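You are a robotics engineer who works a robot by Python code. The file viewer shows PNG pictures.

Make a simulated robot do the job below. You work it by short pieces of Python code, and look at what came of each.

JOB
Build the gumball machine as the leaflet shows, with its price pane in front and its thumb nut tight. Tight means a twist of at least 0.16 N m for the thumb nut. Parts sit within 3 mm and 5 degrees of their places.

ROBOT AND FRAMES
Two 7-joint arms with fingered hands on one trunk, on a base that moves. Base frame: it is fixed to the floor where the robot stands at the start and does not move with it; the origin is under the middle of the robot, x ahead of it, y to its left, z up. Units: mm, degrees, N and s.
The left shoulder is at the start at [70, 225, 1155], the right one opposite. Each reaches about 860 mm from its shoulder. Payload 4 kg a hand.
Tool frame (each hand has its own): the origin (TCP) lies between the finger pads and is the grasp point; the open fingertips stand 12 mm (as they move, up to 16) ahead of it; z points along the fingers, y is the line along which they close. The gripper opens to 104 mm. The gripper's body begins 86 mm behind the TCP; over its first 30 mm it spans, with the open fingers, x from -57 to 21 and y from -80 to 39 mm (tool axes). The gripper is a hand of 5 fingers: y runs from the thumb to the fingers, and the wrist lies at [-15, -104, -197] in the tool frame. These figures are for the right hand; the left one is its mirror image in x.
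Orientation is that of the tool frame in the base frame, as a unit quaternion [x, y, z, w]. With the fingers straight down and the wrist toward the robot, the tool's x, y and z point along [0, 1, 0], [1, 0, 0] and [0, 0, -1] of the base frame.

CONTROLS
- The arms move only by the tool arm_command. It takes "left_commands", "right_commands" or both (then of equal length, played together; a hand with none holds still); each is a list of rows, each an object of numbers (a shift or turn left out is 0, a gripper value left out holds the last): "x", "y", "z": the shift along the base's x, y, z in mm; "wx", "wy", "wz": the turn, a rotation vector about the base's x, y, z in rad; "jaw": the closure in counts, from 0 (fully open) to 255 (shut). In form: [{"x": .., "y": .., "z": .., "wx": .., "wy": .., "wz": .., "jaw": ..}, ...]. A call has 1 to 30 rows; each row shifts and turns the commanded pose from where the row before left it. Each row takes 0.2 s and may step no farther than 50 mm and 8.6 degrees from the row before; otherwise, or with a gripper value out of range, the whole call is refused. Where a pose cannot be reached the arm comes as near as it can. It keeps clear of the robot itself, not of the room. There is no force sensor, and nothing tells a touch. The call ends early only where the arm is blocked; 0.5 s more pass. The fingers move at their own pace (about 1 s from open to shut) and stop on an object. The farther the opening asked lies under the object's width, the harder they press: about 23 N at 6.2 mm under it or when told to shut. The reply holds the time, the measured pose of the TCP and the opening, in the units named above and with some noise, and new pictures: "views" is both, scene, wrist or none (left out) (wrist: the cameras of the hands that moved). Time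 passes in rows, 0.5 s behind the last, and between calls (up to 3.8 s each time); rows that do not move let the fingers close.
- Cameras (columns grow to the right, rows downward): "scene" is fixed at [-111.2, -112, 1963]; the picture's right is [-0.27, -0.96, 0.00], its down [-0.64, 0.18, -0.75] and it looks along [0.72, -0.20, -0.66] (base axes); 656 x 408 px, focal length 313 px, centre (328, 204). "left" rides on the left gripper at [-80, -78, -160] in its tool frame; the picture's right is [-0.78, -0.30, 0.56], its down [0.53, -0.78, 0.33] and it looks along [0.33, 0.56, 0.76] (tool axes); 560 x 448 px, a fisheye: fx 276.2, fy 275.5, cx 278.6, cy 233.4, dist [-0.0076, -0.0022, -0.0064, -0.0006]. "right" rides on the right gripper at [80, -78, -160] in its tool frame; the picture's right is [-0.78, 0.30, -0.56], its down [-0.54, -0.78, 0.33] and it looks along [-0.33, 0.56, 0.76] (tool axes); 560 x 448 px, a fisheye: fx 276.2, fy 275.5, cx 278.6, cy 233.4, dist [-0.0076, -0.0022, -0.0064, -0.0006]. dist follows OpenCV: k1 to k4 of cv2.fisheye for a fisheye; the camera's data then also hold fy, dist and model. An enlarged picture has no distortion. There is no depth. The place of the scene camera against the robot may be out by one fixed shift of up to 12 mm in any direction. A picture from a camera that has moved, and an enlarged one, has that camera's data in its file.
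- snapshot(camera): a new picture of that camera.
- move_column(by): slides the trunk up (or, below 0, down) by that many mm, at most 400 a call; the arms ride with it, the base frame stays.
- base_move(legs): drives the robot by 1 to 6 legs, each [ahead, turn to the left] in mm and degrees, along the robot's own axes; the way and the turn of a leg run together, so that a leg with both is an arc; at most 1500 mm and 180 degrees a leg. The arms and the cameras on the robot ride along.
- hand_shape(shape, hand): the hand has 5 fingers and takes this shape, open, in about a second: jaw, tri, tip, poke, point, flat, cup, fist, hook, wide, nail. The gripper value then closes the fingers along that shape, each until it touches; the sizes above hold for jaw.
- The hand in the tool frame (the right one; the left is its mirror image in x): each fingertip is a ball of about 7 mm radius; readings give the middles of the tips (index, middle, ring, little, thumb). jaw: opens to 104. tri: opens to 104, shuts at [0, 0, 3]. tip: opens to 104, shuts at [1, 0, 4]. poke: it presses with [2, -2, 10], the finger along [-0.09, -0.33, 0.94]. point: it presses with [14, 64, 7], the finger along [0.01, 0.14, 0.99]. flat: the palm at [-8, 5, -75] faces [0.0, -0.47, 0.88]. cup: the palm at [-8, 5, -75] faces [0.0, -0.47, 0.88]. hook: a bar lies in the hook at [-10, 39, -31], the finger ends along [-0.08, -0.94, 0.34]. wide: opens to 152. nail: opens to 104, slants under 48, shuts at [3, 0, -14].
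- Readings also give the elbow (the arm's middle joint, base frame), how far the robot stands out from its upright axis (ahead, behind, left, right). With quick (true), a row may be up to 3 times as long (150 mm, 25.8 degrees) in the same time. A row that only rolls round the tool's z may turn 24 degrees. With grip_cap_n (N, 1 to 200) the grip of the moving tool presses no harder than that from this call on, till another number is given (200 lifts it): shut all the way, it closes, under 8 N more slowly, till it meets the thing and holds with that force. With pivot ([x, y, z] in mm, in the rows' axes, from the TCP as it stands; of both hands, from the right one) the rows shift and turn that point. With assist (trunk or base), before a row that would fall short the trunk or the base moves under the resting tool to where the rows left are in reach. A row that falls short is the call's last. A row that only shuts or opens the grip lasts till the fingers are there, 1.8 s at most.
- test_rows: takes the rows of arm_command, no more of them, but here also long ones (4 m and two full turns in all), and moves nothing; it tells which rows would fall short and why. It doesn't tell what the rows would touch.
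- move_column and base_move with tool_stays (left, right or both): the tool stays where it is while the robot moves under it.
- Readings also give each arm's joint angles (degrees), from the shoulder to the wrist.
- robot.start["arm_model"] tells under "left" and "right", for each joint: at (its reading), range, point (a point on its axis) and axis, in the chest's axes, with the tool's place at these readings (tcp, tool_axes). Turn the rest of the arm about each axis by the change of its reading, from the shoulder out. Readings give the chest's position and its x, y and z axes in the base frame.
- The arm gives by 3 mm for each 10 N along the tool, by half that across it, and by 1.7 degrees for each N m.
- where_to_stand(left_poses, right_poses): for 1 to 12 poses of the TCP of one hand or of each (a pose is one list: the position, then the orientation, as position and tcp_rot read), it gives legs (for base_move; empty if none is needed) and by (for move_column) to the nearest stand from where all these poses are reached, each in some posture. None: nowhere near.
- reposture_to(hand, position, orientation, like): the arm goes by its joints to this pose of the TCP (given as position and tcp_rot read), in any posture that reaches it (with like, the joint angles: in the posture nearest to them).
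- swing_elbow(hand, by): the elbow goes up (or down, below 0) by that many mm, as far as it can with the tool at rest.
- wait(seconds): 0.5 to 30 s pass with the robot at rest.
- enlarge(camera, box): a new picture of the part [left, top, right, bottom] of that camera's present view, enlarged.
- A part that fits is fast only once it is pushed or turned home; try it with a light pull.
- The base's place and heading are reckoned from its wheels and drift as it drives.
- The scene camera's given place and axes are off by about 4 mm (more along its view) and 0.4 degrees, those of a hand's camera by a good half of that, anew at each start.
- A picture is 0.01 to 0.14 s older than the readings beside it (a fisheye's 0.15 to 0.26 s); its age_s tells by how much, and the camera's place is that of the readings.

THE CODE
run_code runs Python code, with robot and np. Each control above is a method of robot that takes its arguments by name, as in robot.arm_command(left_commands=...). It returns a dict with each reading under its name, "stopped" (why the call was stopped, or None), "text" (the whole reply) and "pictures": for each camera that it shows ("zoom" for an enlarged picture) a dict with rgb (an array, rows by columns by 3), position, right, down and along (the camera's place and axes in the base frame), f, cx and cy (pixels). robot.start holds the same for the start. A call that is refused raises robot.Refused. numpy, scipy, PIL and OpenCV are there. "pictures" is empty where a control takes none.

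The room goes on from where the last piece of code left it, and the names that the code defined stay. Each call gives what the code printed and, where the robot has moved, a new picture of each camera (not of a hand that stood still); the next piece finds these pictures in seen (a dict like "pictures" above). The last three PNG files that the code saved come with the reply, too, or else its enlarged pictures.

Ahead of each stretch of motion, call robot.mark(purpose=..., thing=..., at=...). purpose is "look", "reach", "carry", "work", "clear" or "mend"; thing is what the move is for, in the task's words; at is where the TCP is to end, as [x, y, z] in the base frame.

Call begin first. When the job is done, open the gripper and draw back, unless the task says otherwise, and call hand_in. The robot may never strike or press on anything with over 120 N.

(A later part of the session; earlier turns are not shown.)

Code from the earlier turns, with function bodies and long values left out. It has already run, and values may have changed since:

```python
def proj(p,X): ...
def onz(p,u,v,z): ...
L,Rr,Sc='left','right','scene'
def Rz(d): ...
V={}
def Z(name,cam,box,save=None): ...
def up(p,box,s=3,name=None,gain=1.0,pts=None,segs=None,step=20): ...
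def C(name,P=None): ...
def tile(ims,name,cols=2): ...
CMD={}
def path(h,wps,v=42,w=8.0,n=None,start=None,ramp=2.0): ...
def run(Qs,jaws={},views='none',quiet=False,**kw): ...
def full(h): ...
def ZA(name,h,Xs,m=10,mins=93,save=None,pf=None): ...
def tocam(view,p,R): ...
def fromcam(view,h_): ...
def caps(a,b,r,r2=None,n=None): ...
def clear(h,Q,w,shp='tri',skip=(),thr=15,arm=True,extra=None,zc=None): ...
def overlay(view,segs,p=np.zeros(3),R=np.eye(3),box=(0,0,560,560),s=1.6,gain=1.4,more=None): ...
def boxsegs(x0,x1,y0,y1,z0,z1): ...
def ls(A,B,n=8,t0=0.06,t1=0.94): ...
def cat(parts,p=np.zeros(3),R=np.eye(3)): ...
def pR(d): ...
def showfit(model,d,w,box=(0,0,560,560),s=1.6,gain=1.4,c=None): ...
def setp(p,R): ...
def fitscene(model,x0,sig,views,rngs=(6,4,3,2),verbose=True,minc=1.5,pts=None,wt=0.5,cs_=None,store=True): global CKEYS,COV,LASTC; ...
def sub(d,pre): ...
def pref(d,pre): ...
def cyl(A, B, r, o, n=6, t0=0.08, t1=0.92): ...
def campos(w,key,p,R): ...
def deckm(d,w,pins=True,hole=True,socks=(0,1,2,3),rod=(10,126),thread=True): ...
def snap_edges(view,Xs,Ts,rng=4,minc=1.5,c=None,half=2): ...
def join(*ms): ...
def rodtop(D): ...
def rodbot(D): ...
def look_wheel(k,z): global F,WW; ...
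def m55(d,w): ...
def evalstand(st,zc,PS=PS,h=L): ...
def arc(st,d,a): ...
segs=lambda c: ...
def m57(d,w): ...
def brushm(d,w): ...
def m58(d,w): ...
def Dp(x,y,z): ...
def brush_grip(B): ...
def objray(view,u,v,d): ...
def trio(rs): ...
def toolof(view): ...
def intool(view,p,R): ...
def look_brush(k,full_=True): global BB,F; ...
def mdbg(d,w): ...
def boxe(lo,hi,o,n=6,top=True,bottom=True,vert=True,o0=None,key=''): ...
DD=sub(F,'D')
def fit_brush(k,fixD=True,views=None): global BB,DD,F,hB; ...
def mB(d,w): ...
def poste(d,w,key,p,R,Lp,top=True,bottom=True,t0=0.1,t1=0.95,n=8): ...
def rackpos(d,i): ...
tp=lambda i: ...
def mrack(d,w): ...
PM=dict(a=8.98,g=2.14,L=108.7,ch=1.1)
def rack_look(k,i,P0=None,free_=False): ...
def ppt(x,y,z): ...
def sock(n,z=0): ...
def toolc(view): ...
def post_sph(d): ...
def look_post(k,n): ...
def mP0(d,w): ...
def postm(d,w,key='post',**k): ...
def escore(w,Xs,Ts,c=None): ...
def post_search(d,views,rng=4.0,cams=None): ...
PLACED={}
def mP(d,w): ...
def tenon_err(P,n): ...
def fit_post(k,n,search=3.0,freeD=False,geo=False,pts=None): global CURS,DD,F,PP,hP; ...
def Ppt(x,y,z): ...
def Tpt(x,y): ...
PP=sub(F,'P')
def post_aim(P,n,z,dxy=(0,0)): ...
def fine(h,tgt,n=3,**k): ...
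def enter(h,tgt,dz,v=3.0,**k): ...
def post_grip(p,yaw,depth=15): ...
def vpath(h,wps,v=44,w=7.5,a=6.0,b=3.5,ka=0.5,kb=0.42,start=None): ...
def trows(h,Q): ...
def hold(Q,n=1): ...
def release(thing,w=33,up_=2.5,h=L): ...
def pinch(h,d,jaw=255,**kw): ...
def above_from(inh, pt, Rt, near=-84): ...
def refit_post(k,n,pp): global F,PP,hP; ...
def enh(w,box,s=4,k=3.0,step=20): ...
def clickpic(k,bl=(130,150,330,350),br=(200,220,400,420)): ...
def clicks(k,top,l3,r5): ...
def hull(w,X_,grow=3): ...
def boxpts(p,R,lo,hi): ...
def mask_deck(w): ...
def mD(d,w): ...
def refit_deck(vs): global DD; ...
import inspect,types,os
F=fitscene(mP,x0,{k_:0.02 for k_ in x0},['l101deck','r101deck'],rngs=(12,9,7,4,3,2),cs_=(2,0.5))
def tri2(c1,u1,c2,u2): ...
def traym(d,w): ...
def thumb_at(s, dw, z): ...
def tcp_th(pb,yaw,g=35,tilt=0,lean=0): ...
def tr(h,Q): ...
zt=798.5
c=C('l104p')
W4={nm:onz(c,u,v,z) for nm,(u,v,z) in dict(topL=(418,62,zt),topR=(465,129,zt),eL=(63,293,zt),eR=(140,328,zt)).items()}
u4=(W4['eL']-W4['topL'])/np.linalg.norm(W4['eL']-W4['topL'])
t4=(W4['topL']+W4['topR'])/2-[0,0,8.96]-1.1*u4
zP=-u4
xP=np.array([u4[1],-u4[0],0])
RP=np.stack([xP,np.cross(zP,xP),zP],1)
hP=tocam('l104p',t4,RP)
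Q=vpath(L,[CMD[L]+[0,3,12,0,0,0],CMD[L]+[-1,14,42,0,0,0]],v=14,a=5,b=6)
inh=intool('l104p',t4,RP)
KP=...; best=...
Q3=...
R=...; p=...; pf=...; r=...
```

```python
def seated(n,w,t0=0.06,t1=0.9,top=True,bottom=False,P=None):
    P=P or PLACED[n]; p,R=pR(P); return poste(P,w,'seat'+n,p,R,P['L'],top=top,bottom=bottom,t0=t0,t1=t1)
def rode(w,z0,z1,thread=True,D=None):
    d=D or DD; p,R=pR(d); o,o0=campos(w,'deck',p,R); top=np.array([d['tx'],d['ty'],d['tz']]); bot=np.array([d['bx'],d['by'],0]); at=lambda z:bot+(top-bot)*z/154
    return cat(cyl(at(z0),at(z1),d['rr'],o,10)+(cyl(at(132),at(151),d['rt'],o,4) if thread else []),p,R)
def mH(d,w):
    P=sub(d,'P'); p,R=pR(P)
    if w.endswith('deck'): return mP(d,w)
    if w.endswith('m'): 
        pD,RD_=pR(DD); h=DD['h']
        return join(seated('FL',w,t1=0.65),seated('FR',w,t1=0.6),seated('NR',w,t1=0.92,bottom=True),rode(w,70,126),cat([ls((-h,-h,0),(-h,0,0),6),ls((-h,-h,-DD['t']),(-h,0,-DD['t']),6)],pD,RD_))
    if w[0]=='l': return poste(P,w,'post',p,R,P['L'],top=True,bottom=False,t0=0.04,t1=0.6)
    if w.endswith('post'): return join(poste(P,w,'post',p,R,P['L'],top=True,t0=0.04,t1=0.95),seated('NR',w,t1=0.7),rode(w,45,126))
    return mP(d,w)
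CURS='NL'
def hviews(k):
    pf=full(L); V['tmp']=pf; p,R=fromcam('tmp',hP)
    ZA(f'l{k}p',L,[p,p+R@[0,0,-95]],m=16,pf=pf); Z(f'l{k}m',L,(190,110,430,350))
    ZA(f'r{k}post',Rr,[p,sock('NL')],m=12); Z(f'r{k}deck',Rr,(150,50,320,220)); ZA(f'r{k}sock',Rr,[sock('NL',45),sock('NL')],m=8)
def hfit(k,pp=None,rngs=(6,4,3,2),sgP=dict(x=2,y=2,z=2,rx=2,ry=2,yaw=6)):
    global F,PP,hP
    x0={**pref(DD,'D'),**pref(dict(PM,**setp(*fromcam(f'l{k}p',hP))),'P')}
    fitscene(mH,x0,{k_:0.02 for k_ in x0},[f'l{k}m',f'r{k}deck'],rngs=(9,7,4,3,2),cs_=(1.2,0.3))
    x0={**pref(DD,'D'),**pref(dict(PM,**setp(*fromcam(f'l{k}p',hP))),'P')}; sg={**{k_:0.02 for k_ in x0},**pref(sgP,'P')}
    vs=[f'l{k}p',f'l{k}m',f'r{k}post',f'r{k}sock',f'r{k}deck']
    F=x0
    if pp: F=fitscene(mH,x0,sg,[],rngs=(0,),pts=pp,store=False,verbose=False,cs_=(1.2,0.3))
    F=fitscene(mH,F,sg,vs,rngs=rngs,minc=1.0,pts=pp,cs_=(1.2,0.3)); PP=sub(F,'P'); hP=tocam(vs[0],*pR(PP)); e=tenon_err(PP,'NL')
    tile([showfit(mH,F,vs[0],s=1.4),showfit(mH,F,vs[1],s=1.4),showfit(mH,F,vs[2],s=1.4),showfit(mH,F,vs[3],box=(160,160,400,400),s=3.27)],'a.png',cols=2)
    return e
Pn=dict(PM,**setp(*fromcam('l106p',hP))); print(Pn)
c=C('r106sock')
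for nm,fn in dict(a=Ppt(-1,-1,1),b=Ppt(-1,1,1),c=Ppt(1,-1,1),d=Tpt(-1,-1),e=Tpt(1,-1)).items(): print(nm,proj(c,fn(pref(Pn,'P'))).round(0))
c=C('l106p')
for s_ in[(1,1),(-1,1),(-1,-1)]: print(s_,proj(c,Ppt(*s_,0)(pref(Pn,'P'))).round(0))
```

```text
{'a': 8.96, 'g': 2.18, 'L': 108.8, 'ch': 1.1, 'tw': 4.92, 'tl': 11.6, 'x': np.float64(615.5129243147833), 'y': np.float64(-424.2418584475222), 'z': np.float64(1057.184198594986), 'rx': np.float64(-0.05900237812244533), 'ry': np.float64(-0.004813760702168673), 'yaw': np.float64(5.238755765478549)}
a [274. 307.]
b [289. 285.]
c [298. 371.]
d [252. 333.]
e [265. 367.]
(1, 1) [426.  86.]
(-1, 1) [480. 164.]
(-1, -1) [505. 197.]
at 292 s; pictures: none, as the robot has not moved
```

```python
pp=[('r106sock',Ppt(-1,-1,1),(277,300)),('r106sock',Ppt(-1,1,1),(287,284)),('r106sock',Ppt(1,-1,1),(298,364)),('r106sock',Tpt(-1,-1),(252,326)),('r106sock',Tpt(1,-1),(265,359))]
e=hfit(106,pp)
```

```text
cams {'st128left': [-0.01, -0.26, 1.04, -0.09, 0.09, 0.05], 'st128right': [-0.08, 0.17, -0.18, -0.02, 0.03, 0.03]} n [145, 57] med 0.24 pts 
Px=616.17±0.48 Py=-421.01±0.84 Pz=1057.89±0.27 Prx=-2.03±0.53 Pry=1.11±0.26 Pyaw=2.50±0.82
  cams {'st128left': [-0.44, 0.0, 1.17, -0.08, 0.07, 0.16], 'st128right': [0.2, 0.64, -0.79, -0.04, 0.01, 0.1]} n [26, 147, 72, 32, 64] med 0.27 pts [-0.7 -0.3  3.5 -2.5 -0.3  1.5  0.5 -0.1 -0.4  1.9]
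tenon tip - socket [ 0.34 -1.43 17.11] tilt -2.03 1.11 yaw -2.49
at 292 s; pictures: a.png
```

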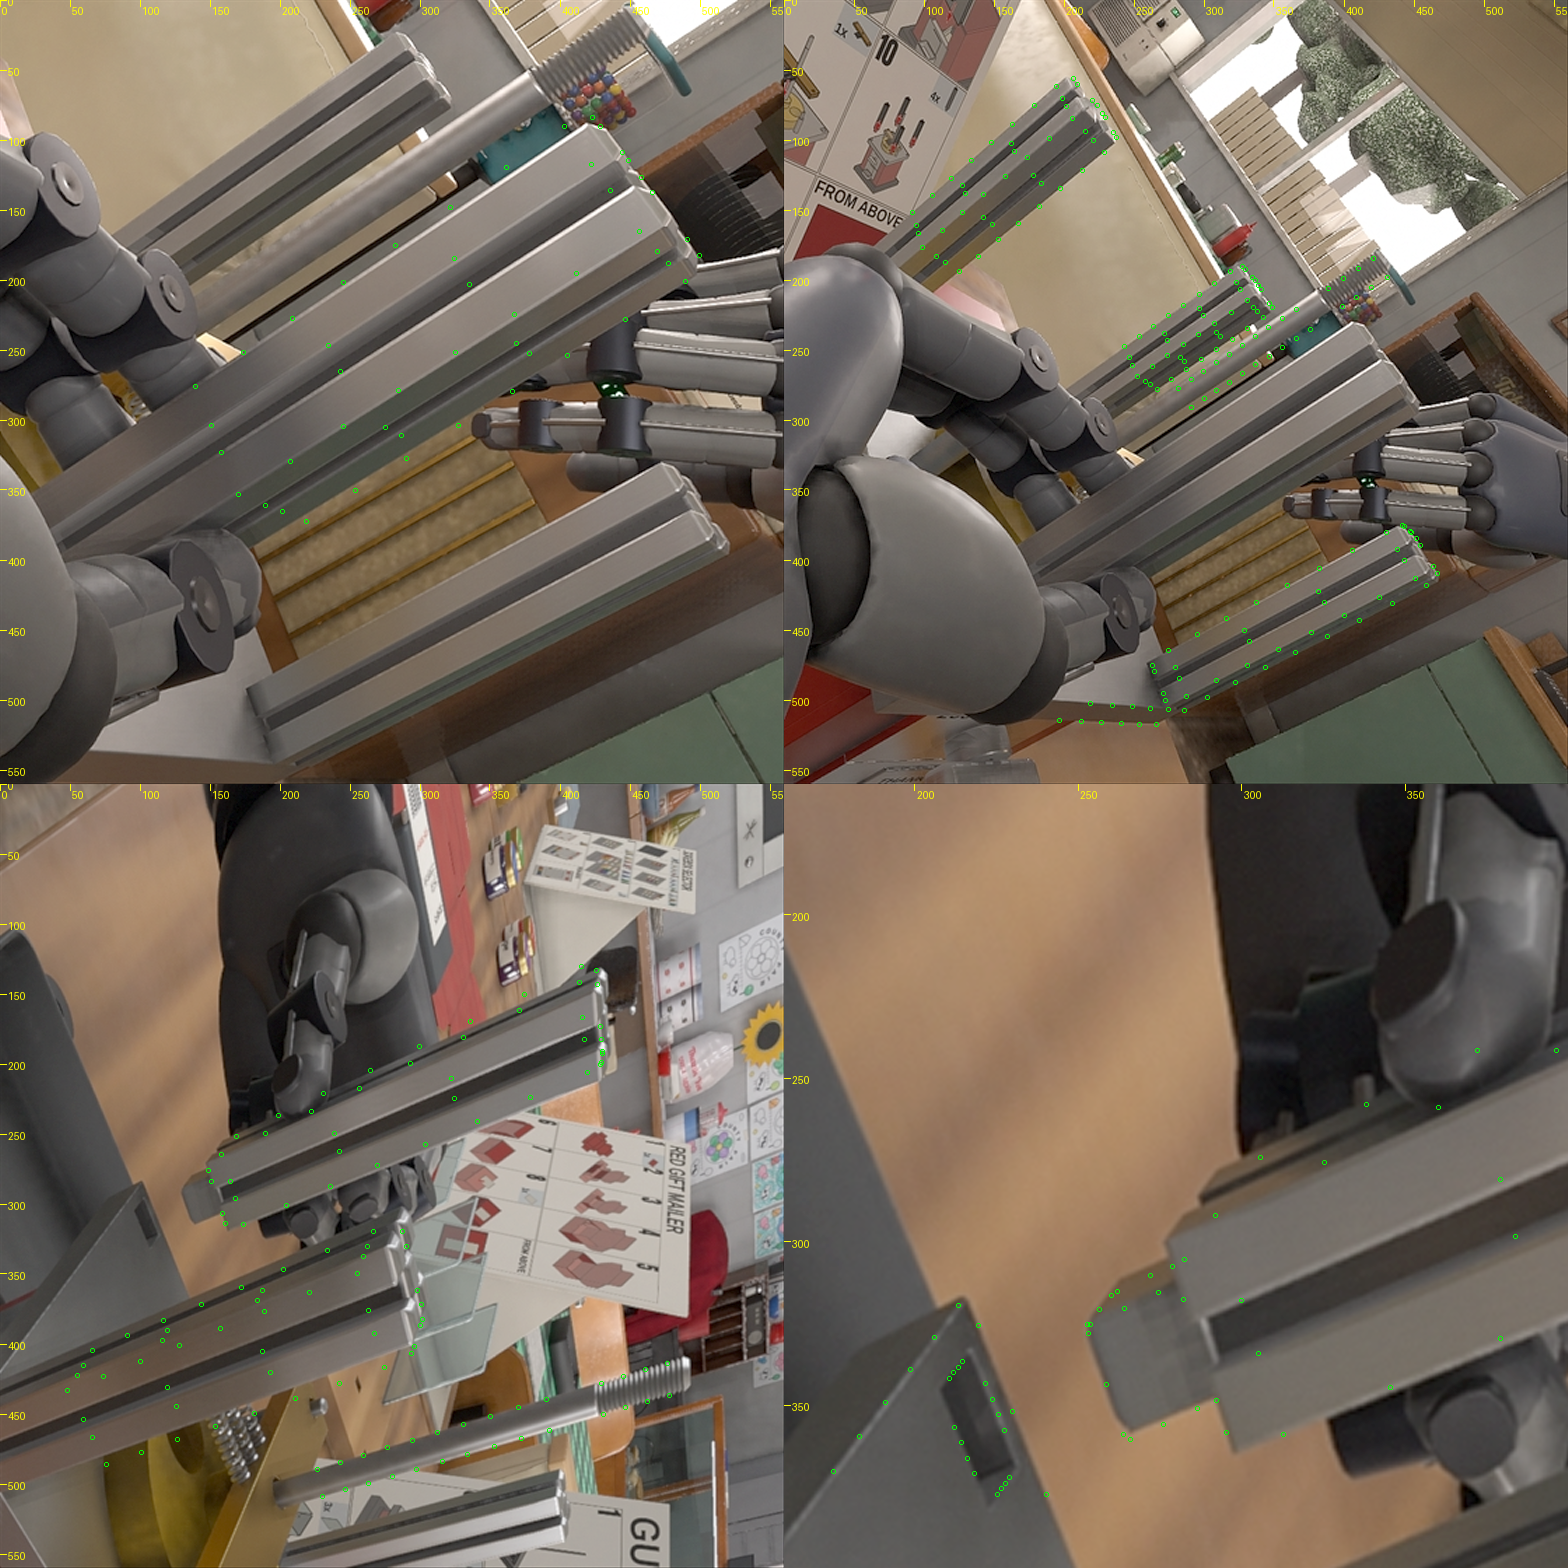

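```python
tile([up(V['l106p'],(370,60,530,220),5,gain=1.2,step=20),up(V['l106p'],(110,270,270,430),5,gain=1.6,step=20),up(V['r106post'],(340,100,460,220),6.66,gain=1.4,step=20),up(V['r106post'],(120,220,240,340),6.66,gain=1.7,step=20)],'a.png',cols=2)
```

```text
at 292 s; pictures: a.png
```

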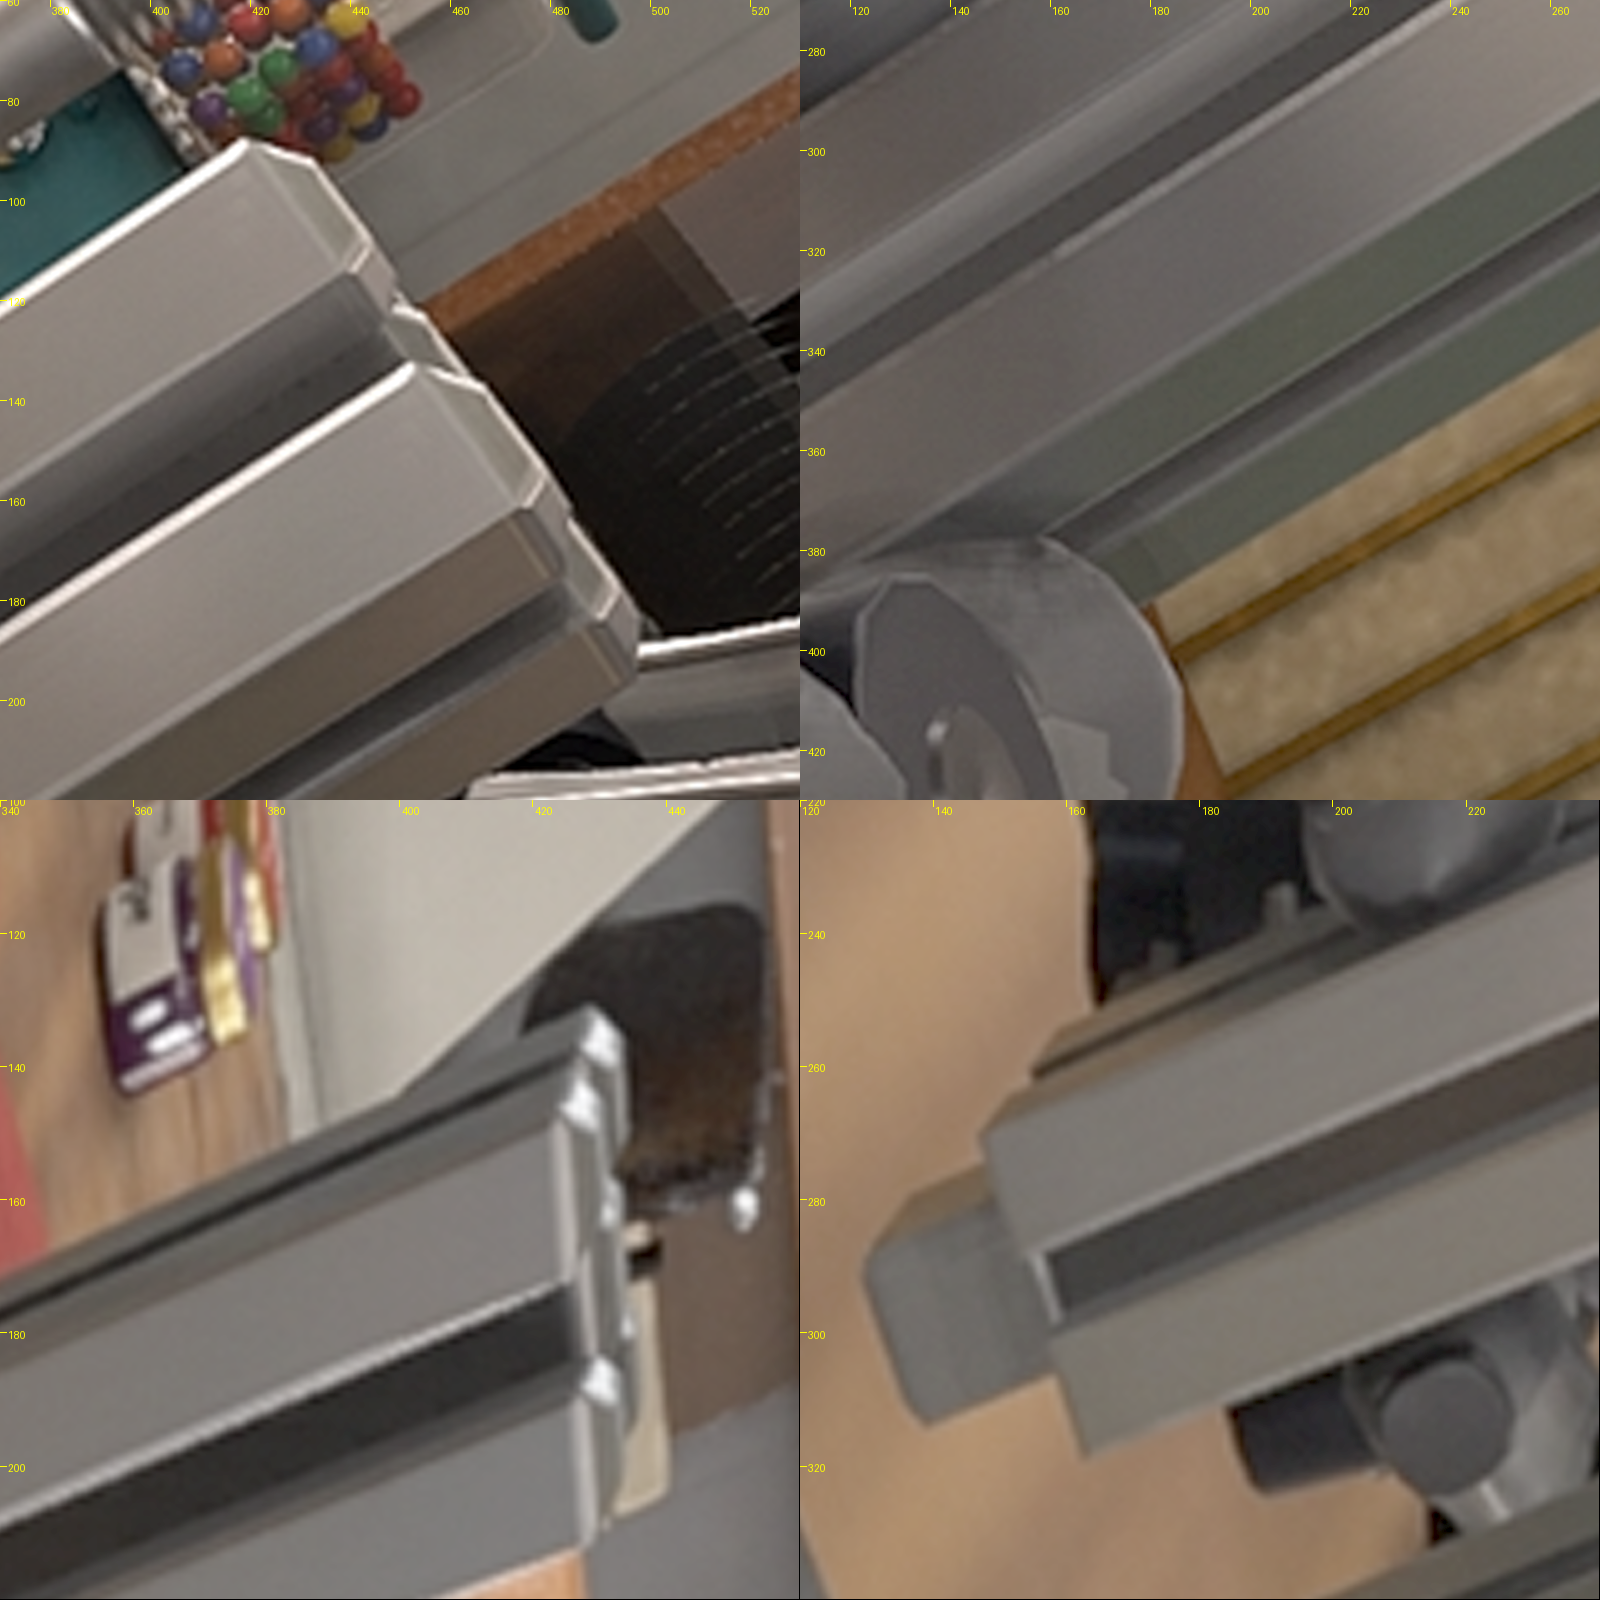

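```python
def Pq(x,y,z): return lambda d:(lambda p,R:p+R@np.array([x,y,z]))(*pR(sub(d,'P')))
a_,c_,g_,zt_,Lp=8.96,8.75,2.3,-1.3,-108.8
LT=[(c_,c_),(g_,a_),(-g_,a_),(-c_,c_),(-a_,g_),(-a_,-g_),(-c_,-c_)]; RT=[(-c_,c_),(-c_,-c_),(-g_,-a_),(g_,-a_),(c_,-c_)]
def hpts(k,lt,rt,rb,ten):
    pp=[(f'l{k}p',Pq(*q,zt_),uv) for q,uv in zip(LT,lt) if uv]+[(f'r{k}post',Pq(*q,zt_),uv) for q,uv in zip(RT,rt) if uv]+[(f'r{k}post',Pq(*q,Lp),uv) for q,uv in zip(RT,rb) if uv]
    return pp+[(f'r{k}post',Pq(sx*4.8,-4.8,Lp-11.3),uv) for sx,uv in zip((-1,1),ten) if uv]
pp=hpts(106,[(419,88),(439,114),(453,133.5),(474,161),(481,176),(487,183),(494,197)],[(426,133),(423,148),(424,172),(425,189),(426,213)],[(159,255),(147,270),(155,288),(158,300),(163,318)],[(129,291),(139,314)])
_poste=poste
def poste(d,w,key,p,R,Lp,top=True,bottom=True,t0=0.1,t1=0.95,n=8):
    o,o0=campos(w,key,p,R); a,g=d['a'],d['g']+0.05; ac=a-0.2; parts=[]
    faces=[(ax,s) for ax in(0,1) for s in(1,-1) if s*o0[ax]>12]; corners=set()
    for ax,s in faces:
        for t in(1,-1):
            c=[0,0];c[ax]=s;c[1-ax]=t; corners.add(tuple(c))
            if s*o0[ax]>0.25*abs(o0[1-ax]):
                e=np.zeros(3);e[ax]=s*a;e[1-ax]=t*g; parts.append(ls(e,e-[0,0,Lp],n//2,t0,t1))
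                if bottom:
                    e2=e.copy();e2[1-ax]=t*a; parts.append(ls(e-[0,0,Lp],e2-[0,0,Lp],2,0.3,0.7))
    for c in sorted(corners): e=np.array([c[0]*ac,c[1]*ac,0]); parts.append(ls(e,e-[0,0,Lp],n,t0,t1))
    if top and o0[2]>30:
        for ax in(0,1):
            for s in(1,-1):
                if (ax,s) in faces: continue
                for t in(1,-1):
                    e=np.zeros(3);e[ax]=s*a;e[1-ax]=t*g;e[2]=-d['ch']; e2=e.copy();e2[1-ax]=t*a; parts.append(ls(e,e2,2,0.3,0.7))
    return cat(parts,p,R)
e=hfit(106,pp,rngs=(4,3,2),sgP=dict(x=3,y=3,z=3,rx=3,ry=3,yaw=10))
```

```text
cams {'st128left': [-0.11, -0.22, 0.89, -0.08, 0.1, 0.1], 'st128right': [0.01, 0.17, -0.21, -0.02, 0.05, 0.03]} n [133, 67] med 0.25 pts 
Px=618.16±0.24 Py=-425.69±0.57 Pz=1057.40±0.26 Prx=1.72±0.30 Pry=2.17±0.12 Pyaw=5.08±0.45
  cams {'st128left': [0.19, -0.36, 0.54, -0.08, 0.08, 0.17], 'st128right': [-0.09, 0.36, 0.8, -0.13, 0.07, -0.01]} n [26, 121, 70, 52, 63] med 0.34 pts [-0.4  0.9 -1.3  0.1 -0.8 -0.4 -0.5  0.3  1.6 -0.4  1.3  1.6  1.2 -1.2  0.5 -0.4 -1.3  0.2 -0.5  0.6 -0.2  0.4  0.7 -1.2  0.3 -0.5  0.4  0.9 -1.9  1.1 -0.8
  1.5 -0.   0.3  1.8 -2.8  0.7 -0.6]
tenon tip - socket [ 0.1   1.77 16.65] tilt 1.72 2.17 yaw 0.09
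at 292 s; pictures: a.png
```

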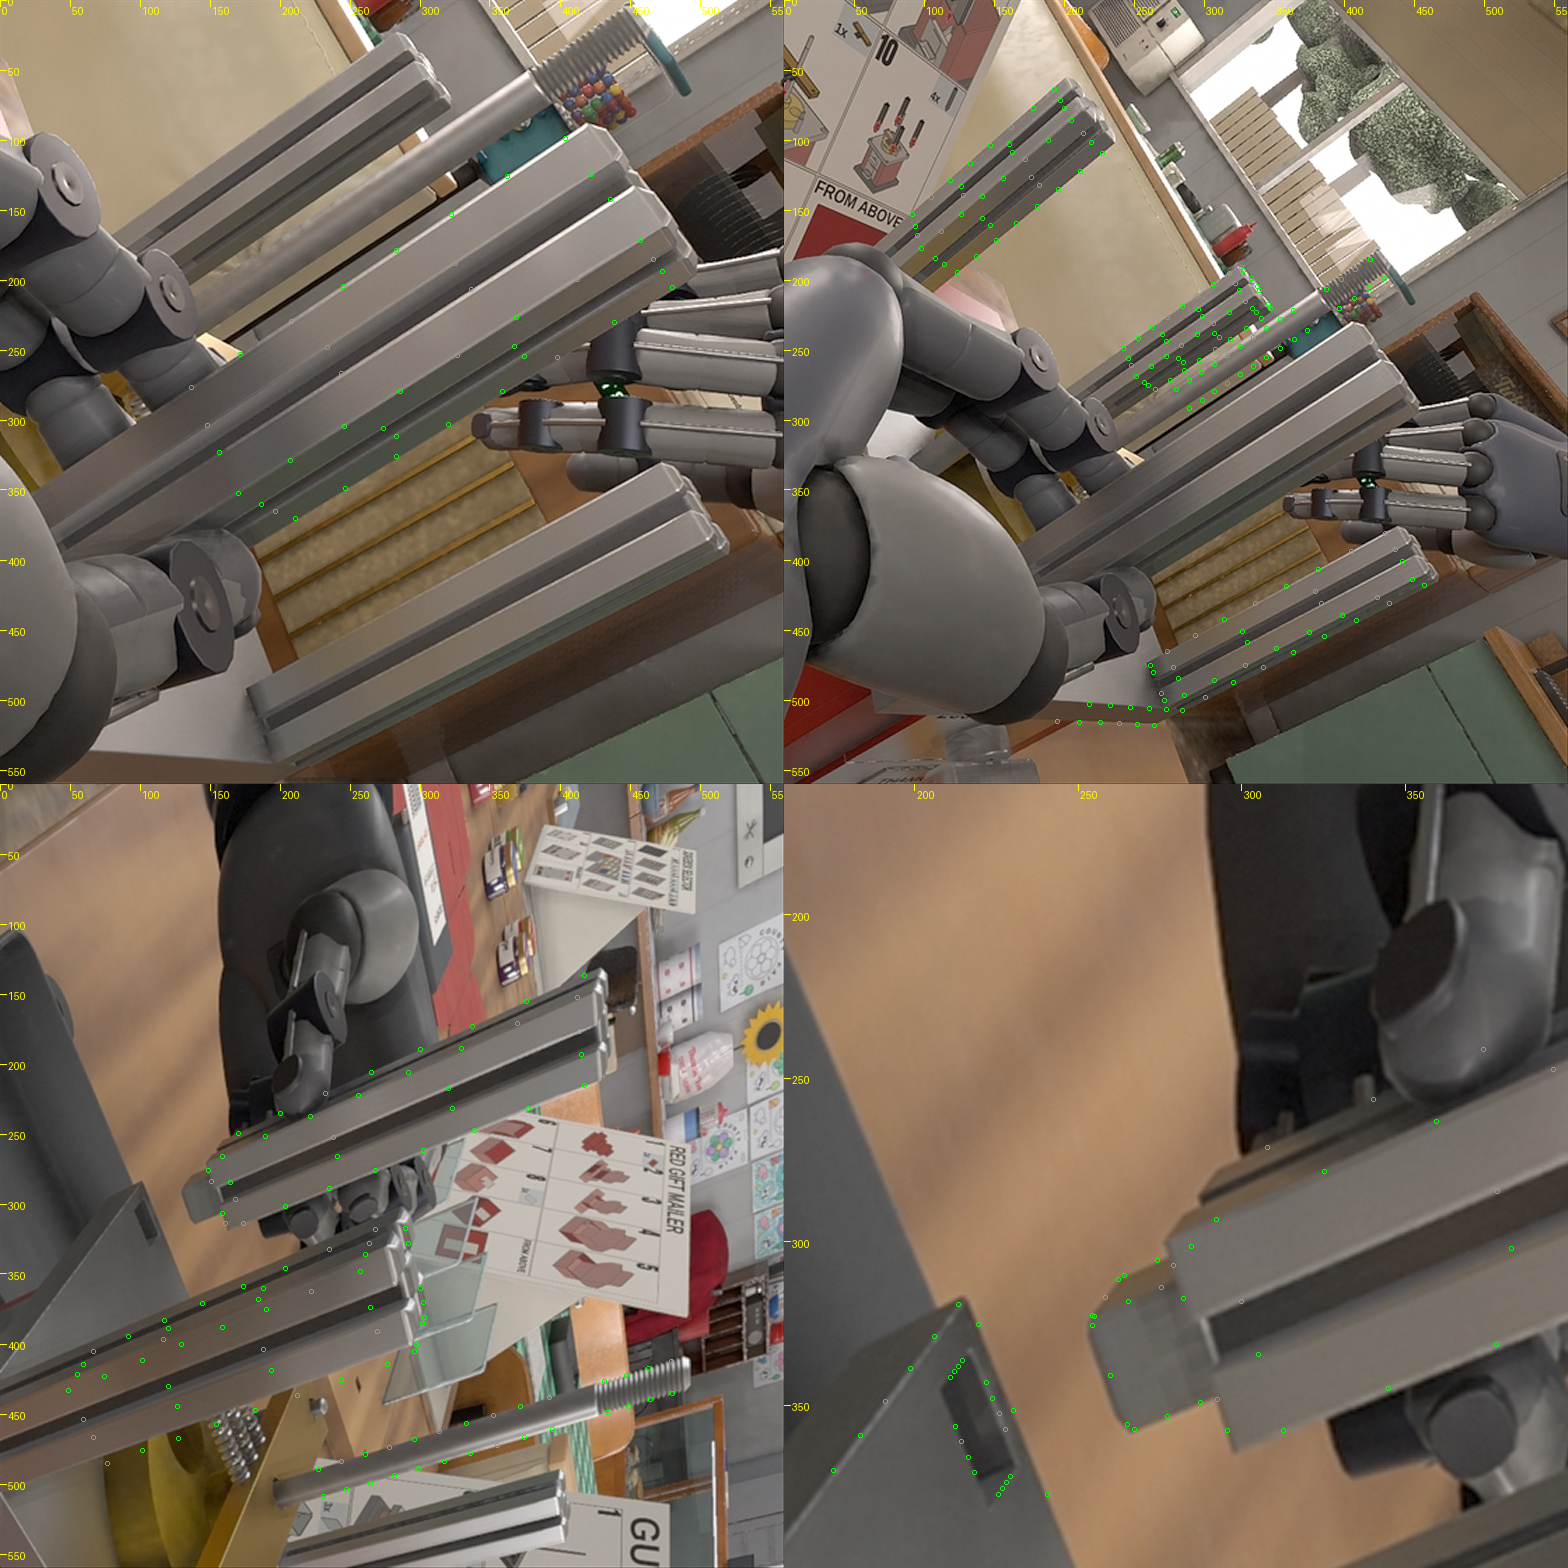

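```python
tgt=post_aim(PP,'NL',4.0,dxy=(0,0.4)); print(CMD[L],tgt)
fine(L,tgt,n=3)
hviews(107); e=hfit(107,None,rngs=(6,4,3,2),sgP=dict(x=1,y=1,z=1,rx=0.7,ry=0.7,yaw=2))
```

```text
[ 615.73 -420.77  978.5     5.18   89.91    0.79] [ 614.   -420.8   965.84    5.18   91.82    2.8 ]
left at [ 614.3 -420.8  967.     5.4   91.7    2.6] err [ 0.3  0.   1.2  0.2 -0.1 -0.2] w 10.9 q [-46.   8. -16. 130. -70.  19. 152.] elb [230. -77. 990.] zc 1234.3

  cams {'st129left': [0.05, -0.0, 1.48, -0.11, 0.15, 0.04], 'st129right': [-0.26, 0.41, -0.45, -0.01, 0.05, 0.07]} n [111, 59] med 0.29 pts 
Px=612.82±0.25 Py=-424.37±0.59 Pz=1044.74±0.34 Prx=0.25±0.38 Pry=-0.28±0.15 Pyaw=4.31±0.68
  cams {'st129left': [-0.26, -0.07, 2.0, -0.04, 0.2, 0.01], 'st129right': [0.38, 1.1, -0.34, -0.12, 0.12, 0.12]} n [30, 132, 84, 57, 58] med 0.32 pts 
tenon tip - socket [-0.1   0.01  3.86] tilt 0.25 -0.28 yaw -0.68
at 293 s; pictures: scene, left, a.png
```

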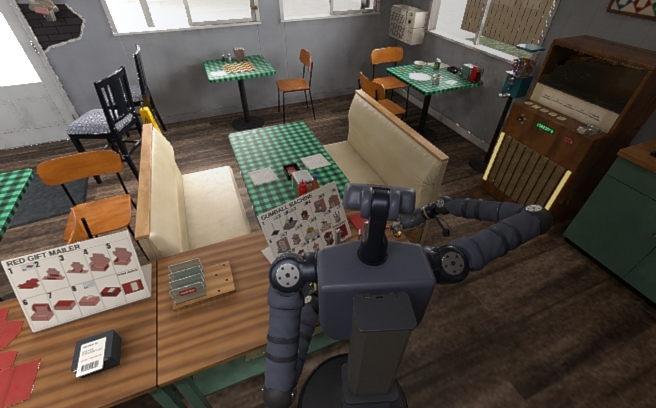

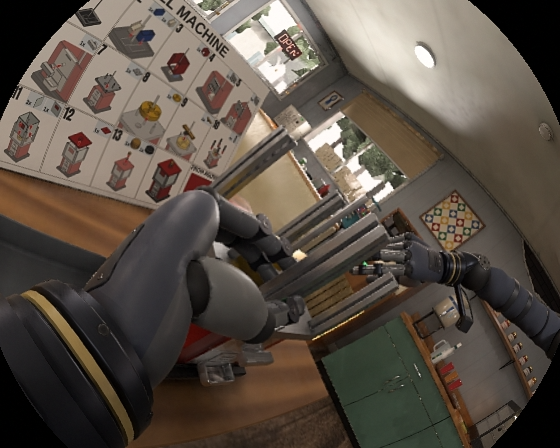

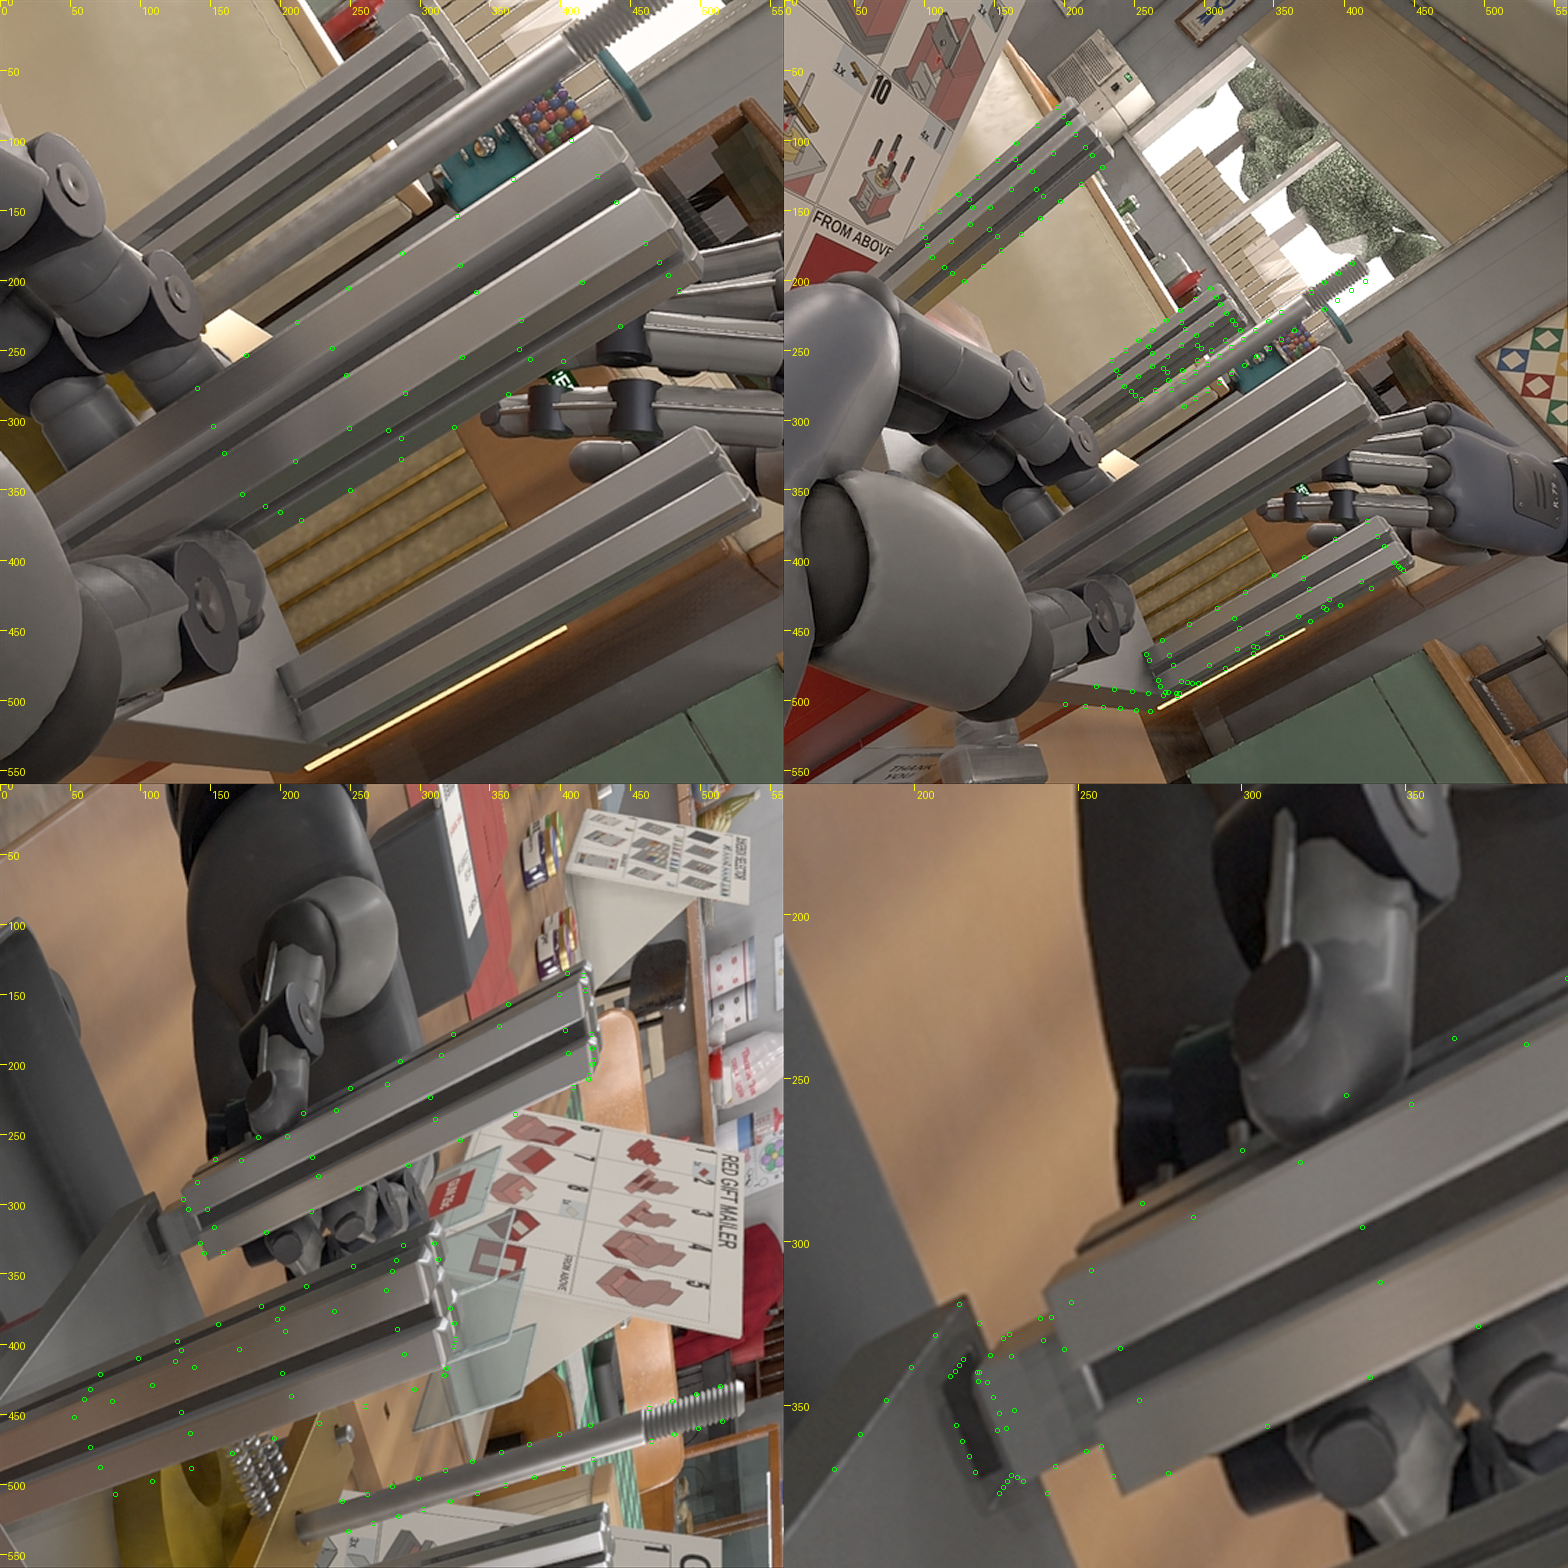

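```python
tgt=CMD[L]+[0.1,0,0,0,0,0]
Q=path(L,[tgt-[0,0,9,0,0,0]],v=3.0,ramp=1); run({L:hold(Q)})
hviews(108); e=hfit(108,None,rngs=(6,4,3,2),sgP=dict(x=1,y=1,z=1,rx=0.7,ry=0.7,yaw=2)); print(intool('l108p',*pR(PP))[0])
```

```text
left at [ 614.2 -420.3  959.2    5.4   91.7    2.6] err [ 0.1  0.5  2.4  0.2 -0.1 -0.2] w 10.9 q [-44.  10. -18. 128. -62.  18. 144.] elb [236. -67. 990.] zc 1236.0

  cams {'st130left': [-0.82, -0.93, 0.71, -0.26, 0.27, 0.01], 'st130right': [-0.14, 0.15, -0.27, 0.0, 0.07, 0.04]} n [136, 62] med 0.29 pts 
Px=612.64±0.27 Py=-424.60±0.56 Pz=1037.23±0.31 Prx=0.49±0.39 Pry=-0.58±0.18 Pyaw=4.67±0.61
  cams {'st130left': [-1.23, -1.35, 1.32, -0.11, 0.3, 0.08], 'st130right': [0.15, 0.97, -0.01, -0.13, 0.07, 0.14]} n [31, 134, 75, 52, 65] med 0.27 pts 
tenon tip - socket [ 0.35  0.28 -3.64] tilt 0.49 -0.58 yaw -0.32
[-79.61  -0.8    4.71]
at 294 s; pictures: scene, left, a.png
```

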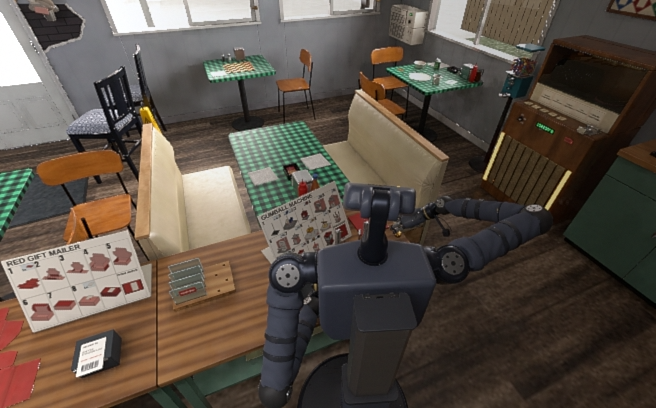

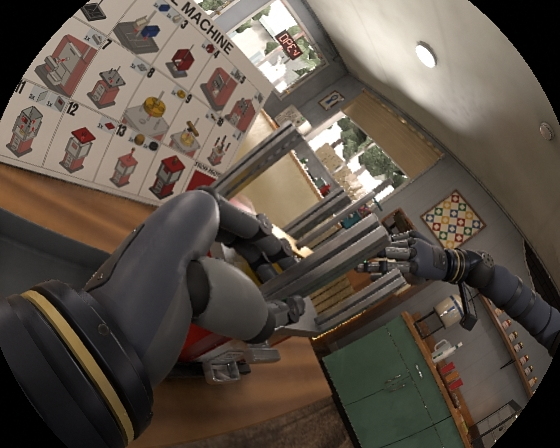

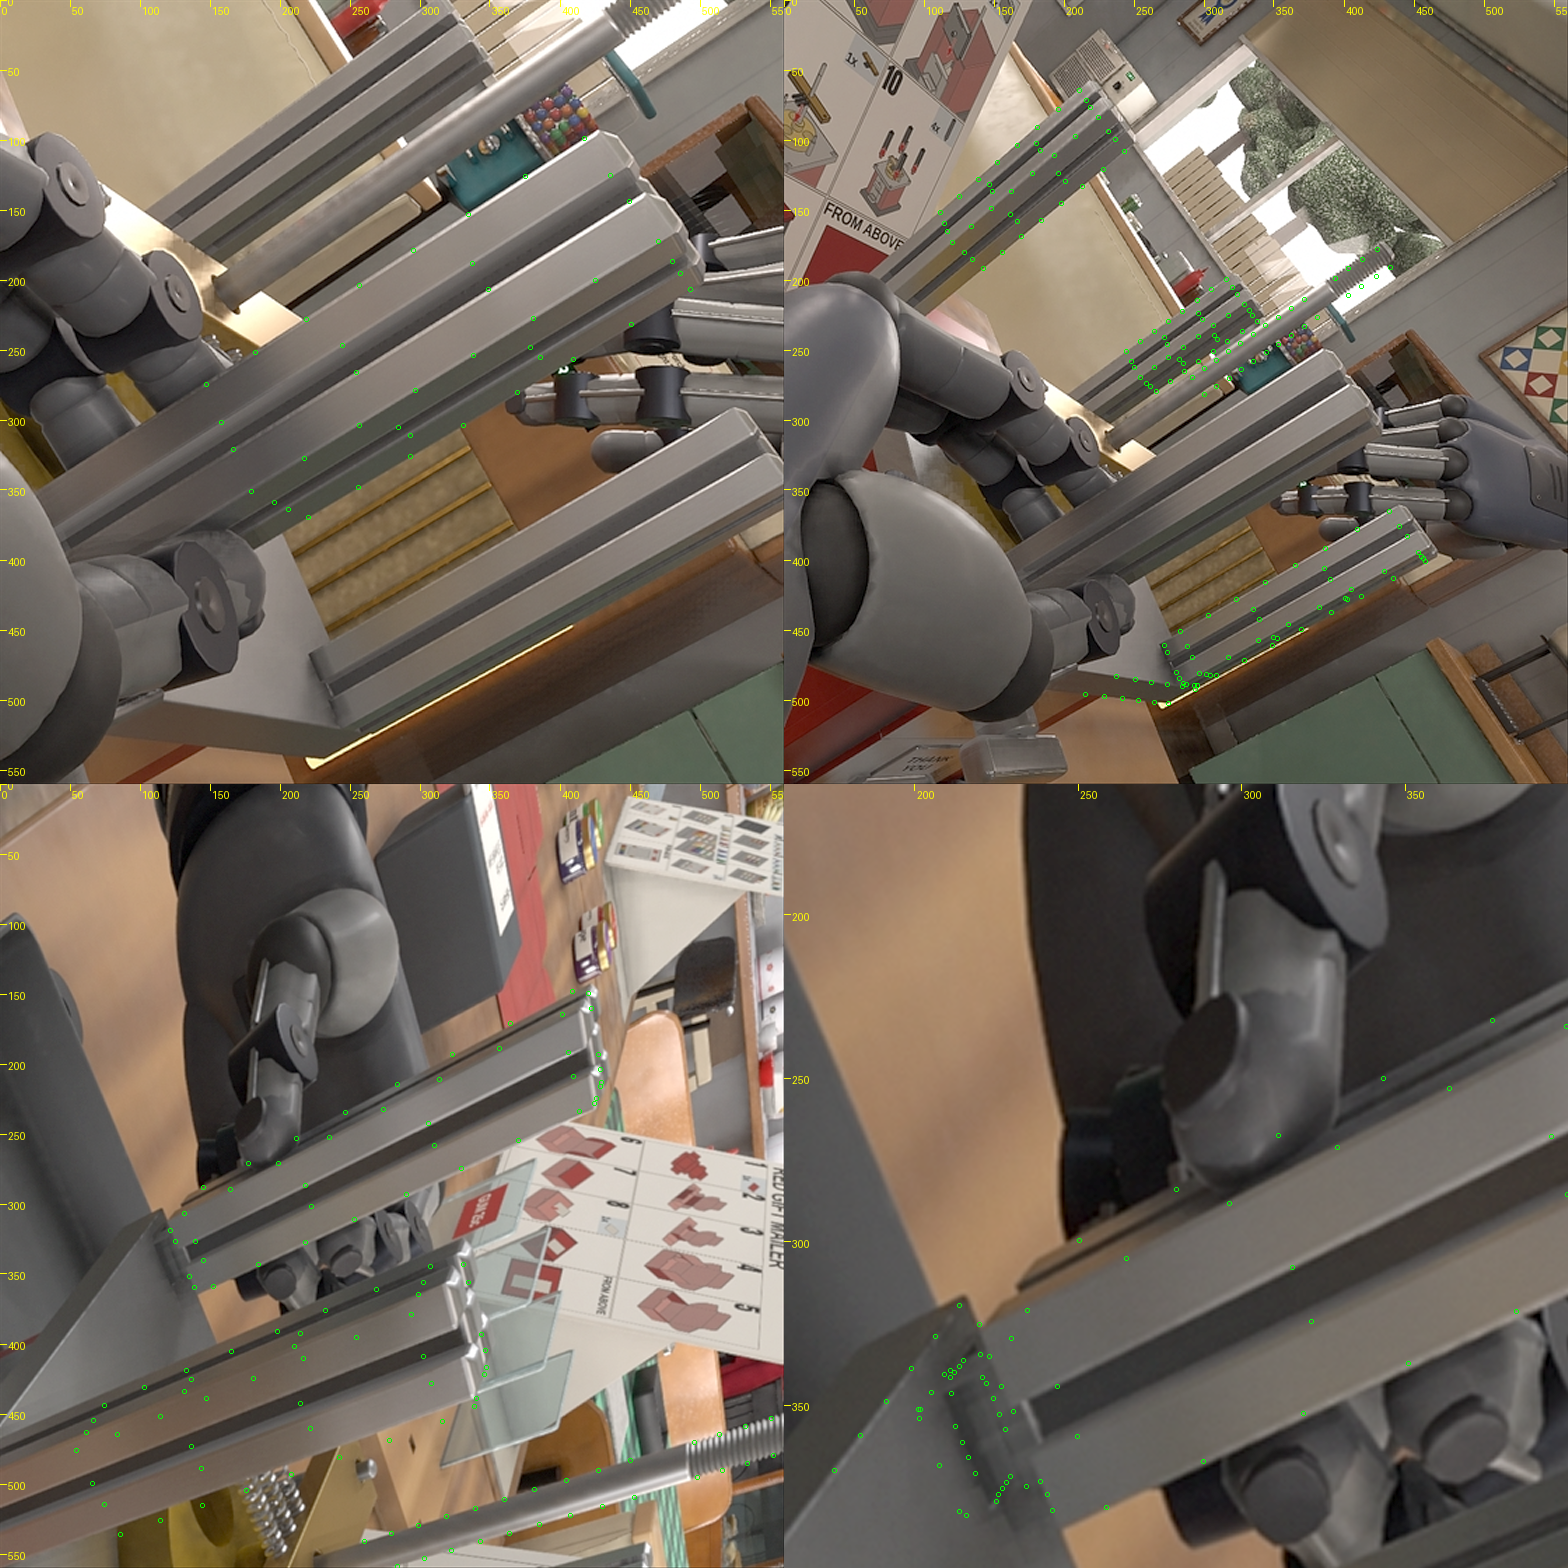

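```python
Q=path(L,[CMD[L]+[0.1,0,-8.2,0,0,0]],v=3.0,ramp=1); run({L:hold(Q)})
hviews(109); e=hfit(109,None,rngs=(6,4,3,2),sgP=dict(x=1,y=1,z=1.5,rx=0.7,ry=0.7,yaw=2)); print(intool('l109p',*pR(PP))[0])
```

```text
left at [ 614.8 -419.9  950.8    5.4   91.6    2.7] err [ 0.6  0.9  2.2  0.3 -0.2 -0.1] w 11.7 q [-44.  12. -19. 127. -54.  16. 137.] elb [246. -61. 987.] zc 1234.6

  cams {'st131left': [-0.01, -0.24, 1.28, -0.15, 0.11, -0.01], 'st131right': [0.0, 0.29, -0.45, 0.0, 0.03, 0.03]} n [132, 59] med 0.29 pts 
Px=612.73±0.26 Py=-424.27±0.57 Pz=1029.23±0.34 Prx=0.53±0.39 Pry=-0.55±0.17 Pyaw=4.44±0.56
  cams {'st131left': [-0.03, -0.33, 1.51, -0.12, 0.13, 0.03], 'st131right': [0.29, 0.82, -0.12, -0.1, 0.04, 0.1]} n [35, 139, 70, 45, 64] med 0.36 pts 
tenon tip - socket [  0.39   0.69 -11.64] tilt 0.53 -0.55 yaw -0.55
[-79.36  -0.55   4.5 ]
at 295 s; pictures: scene, left, a.png
```

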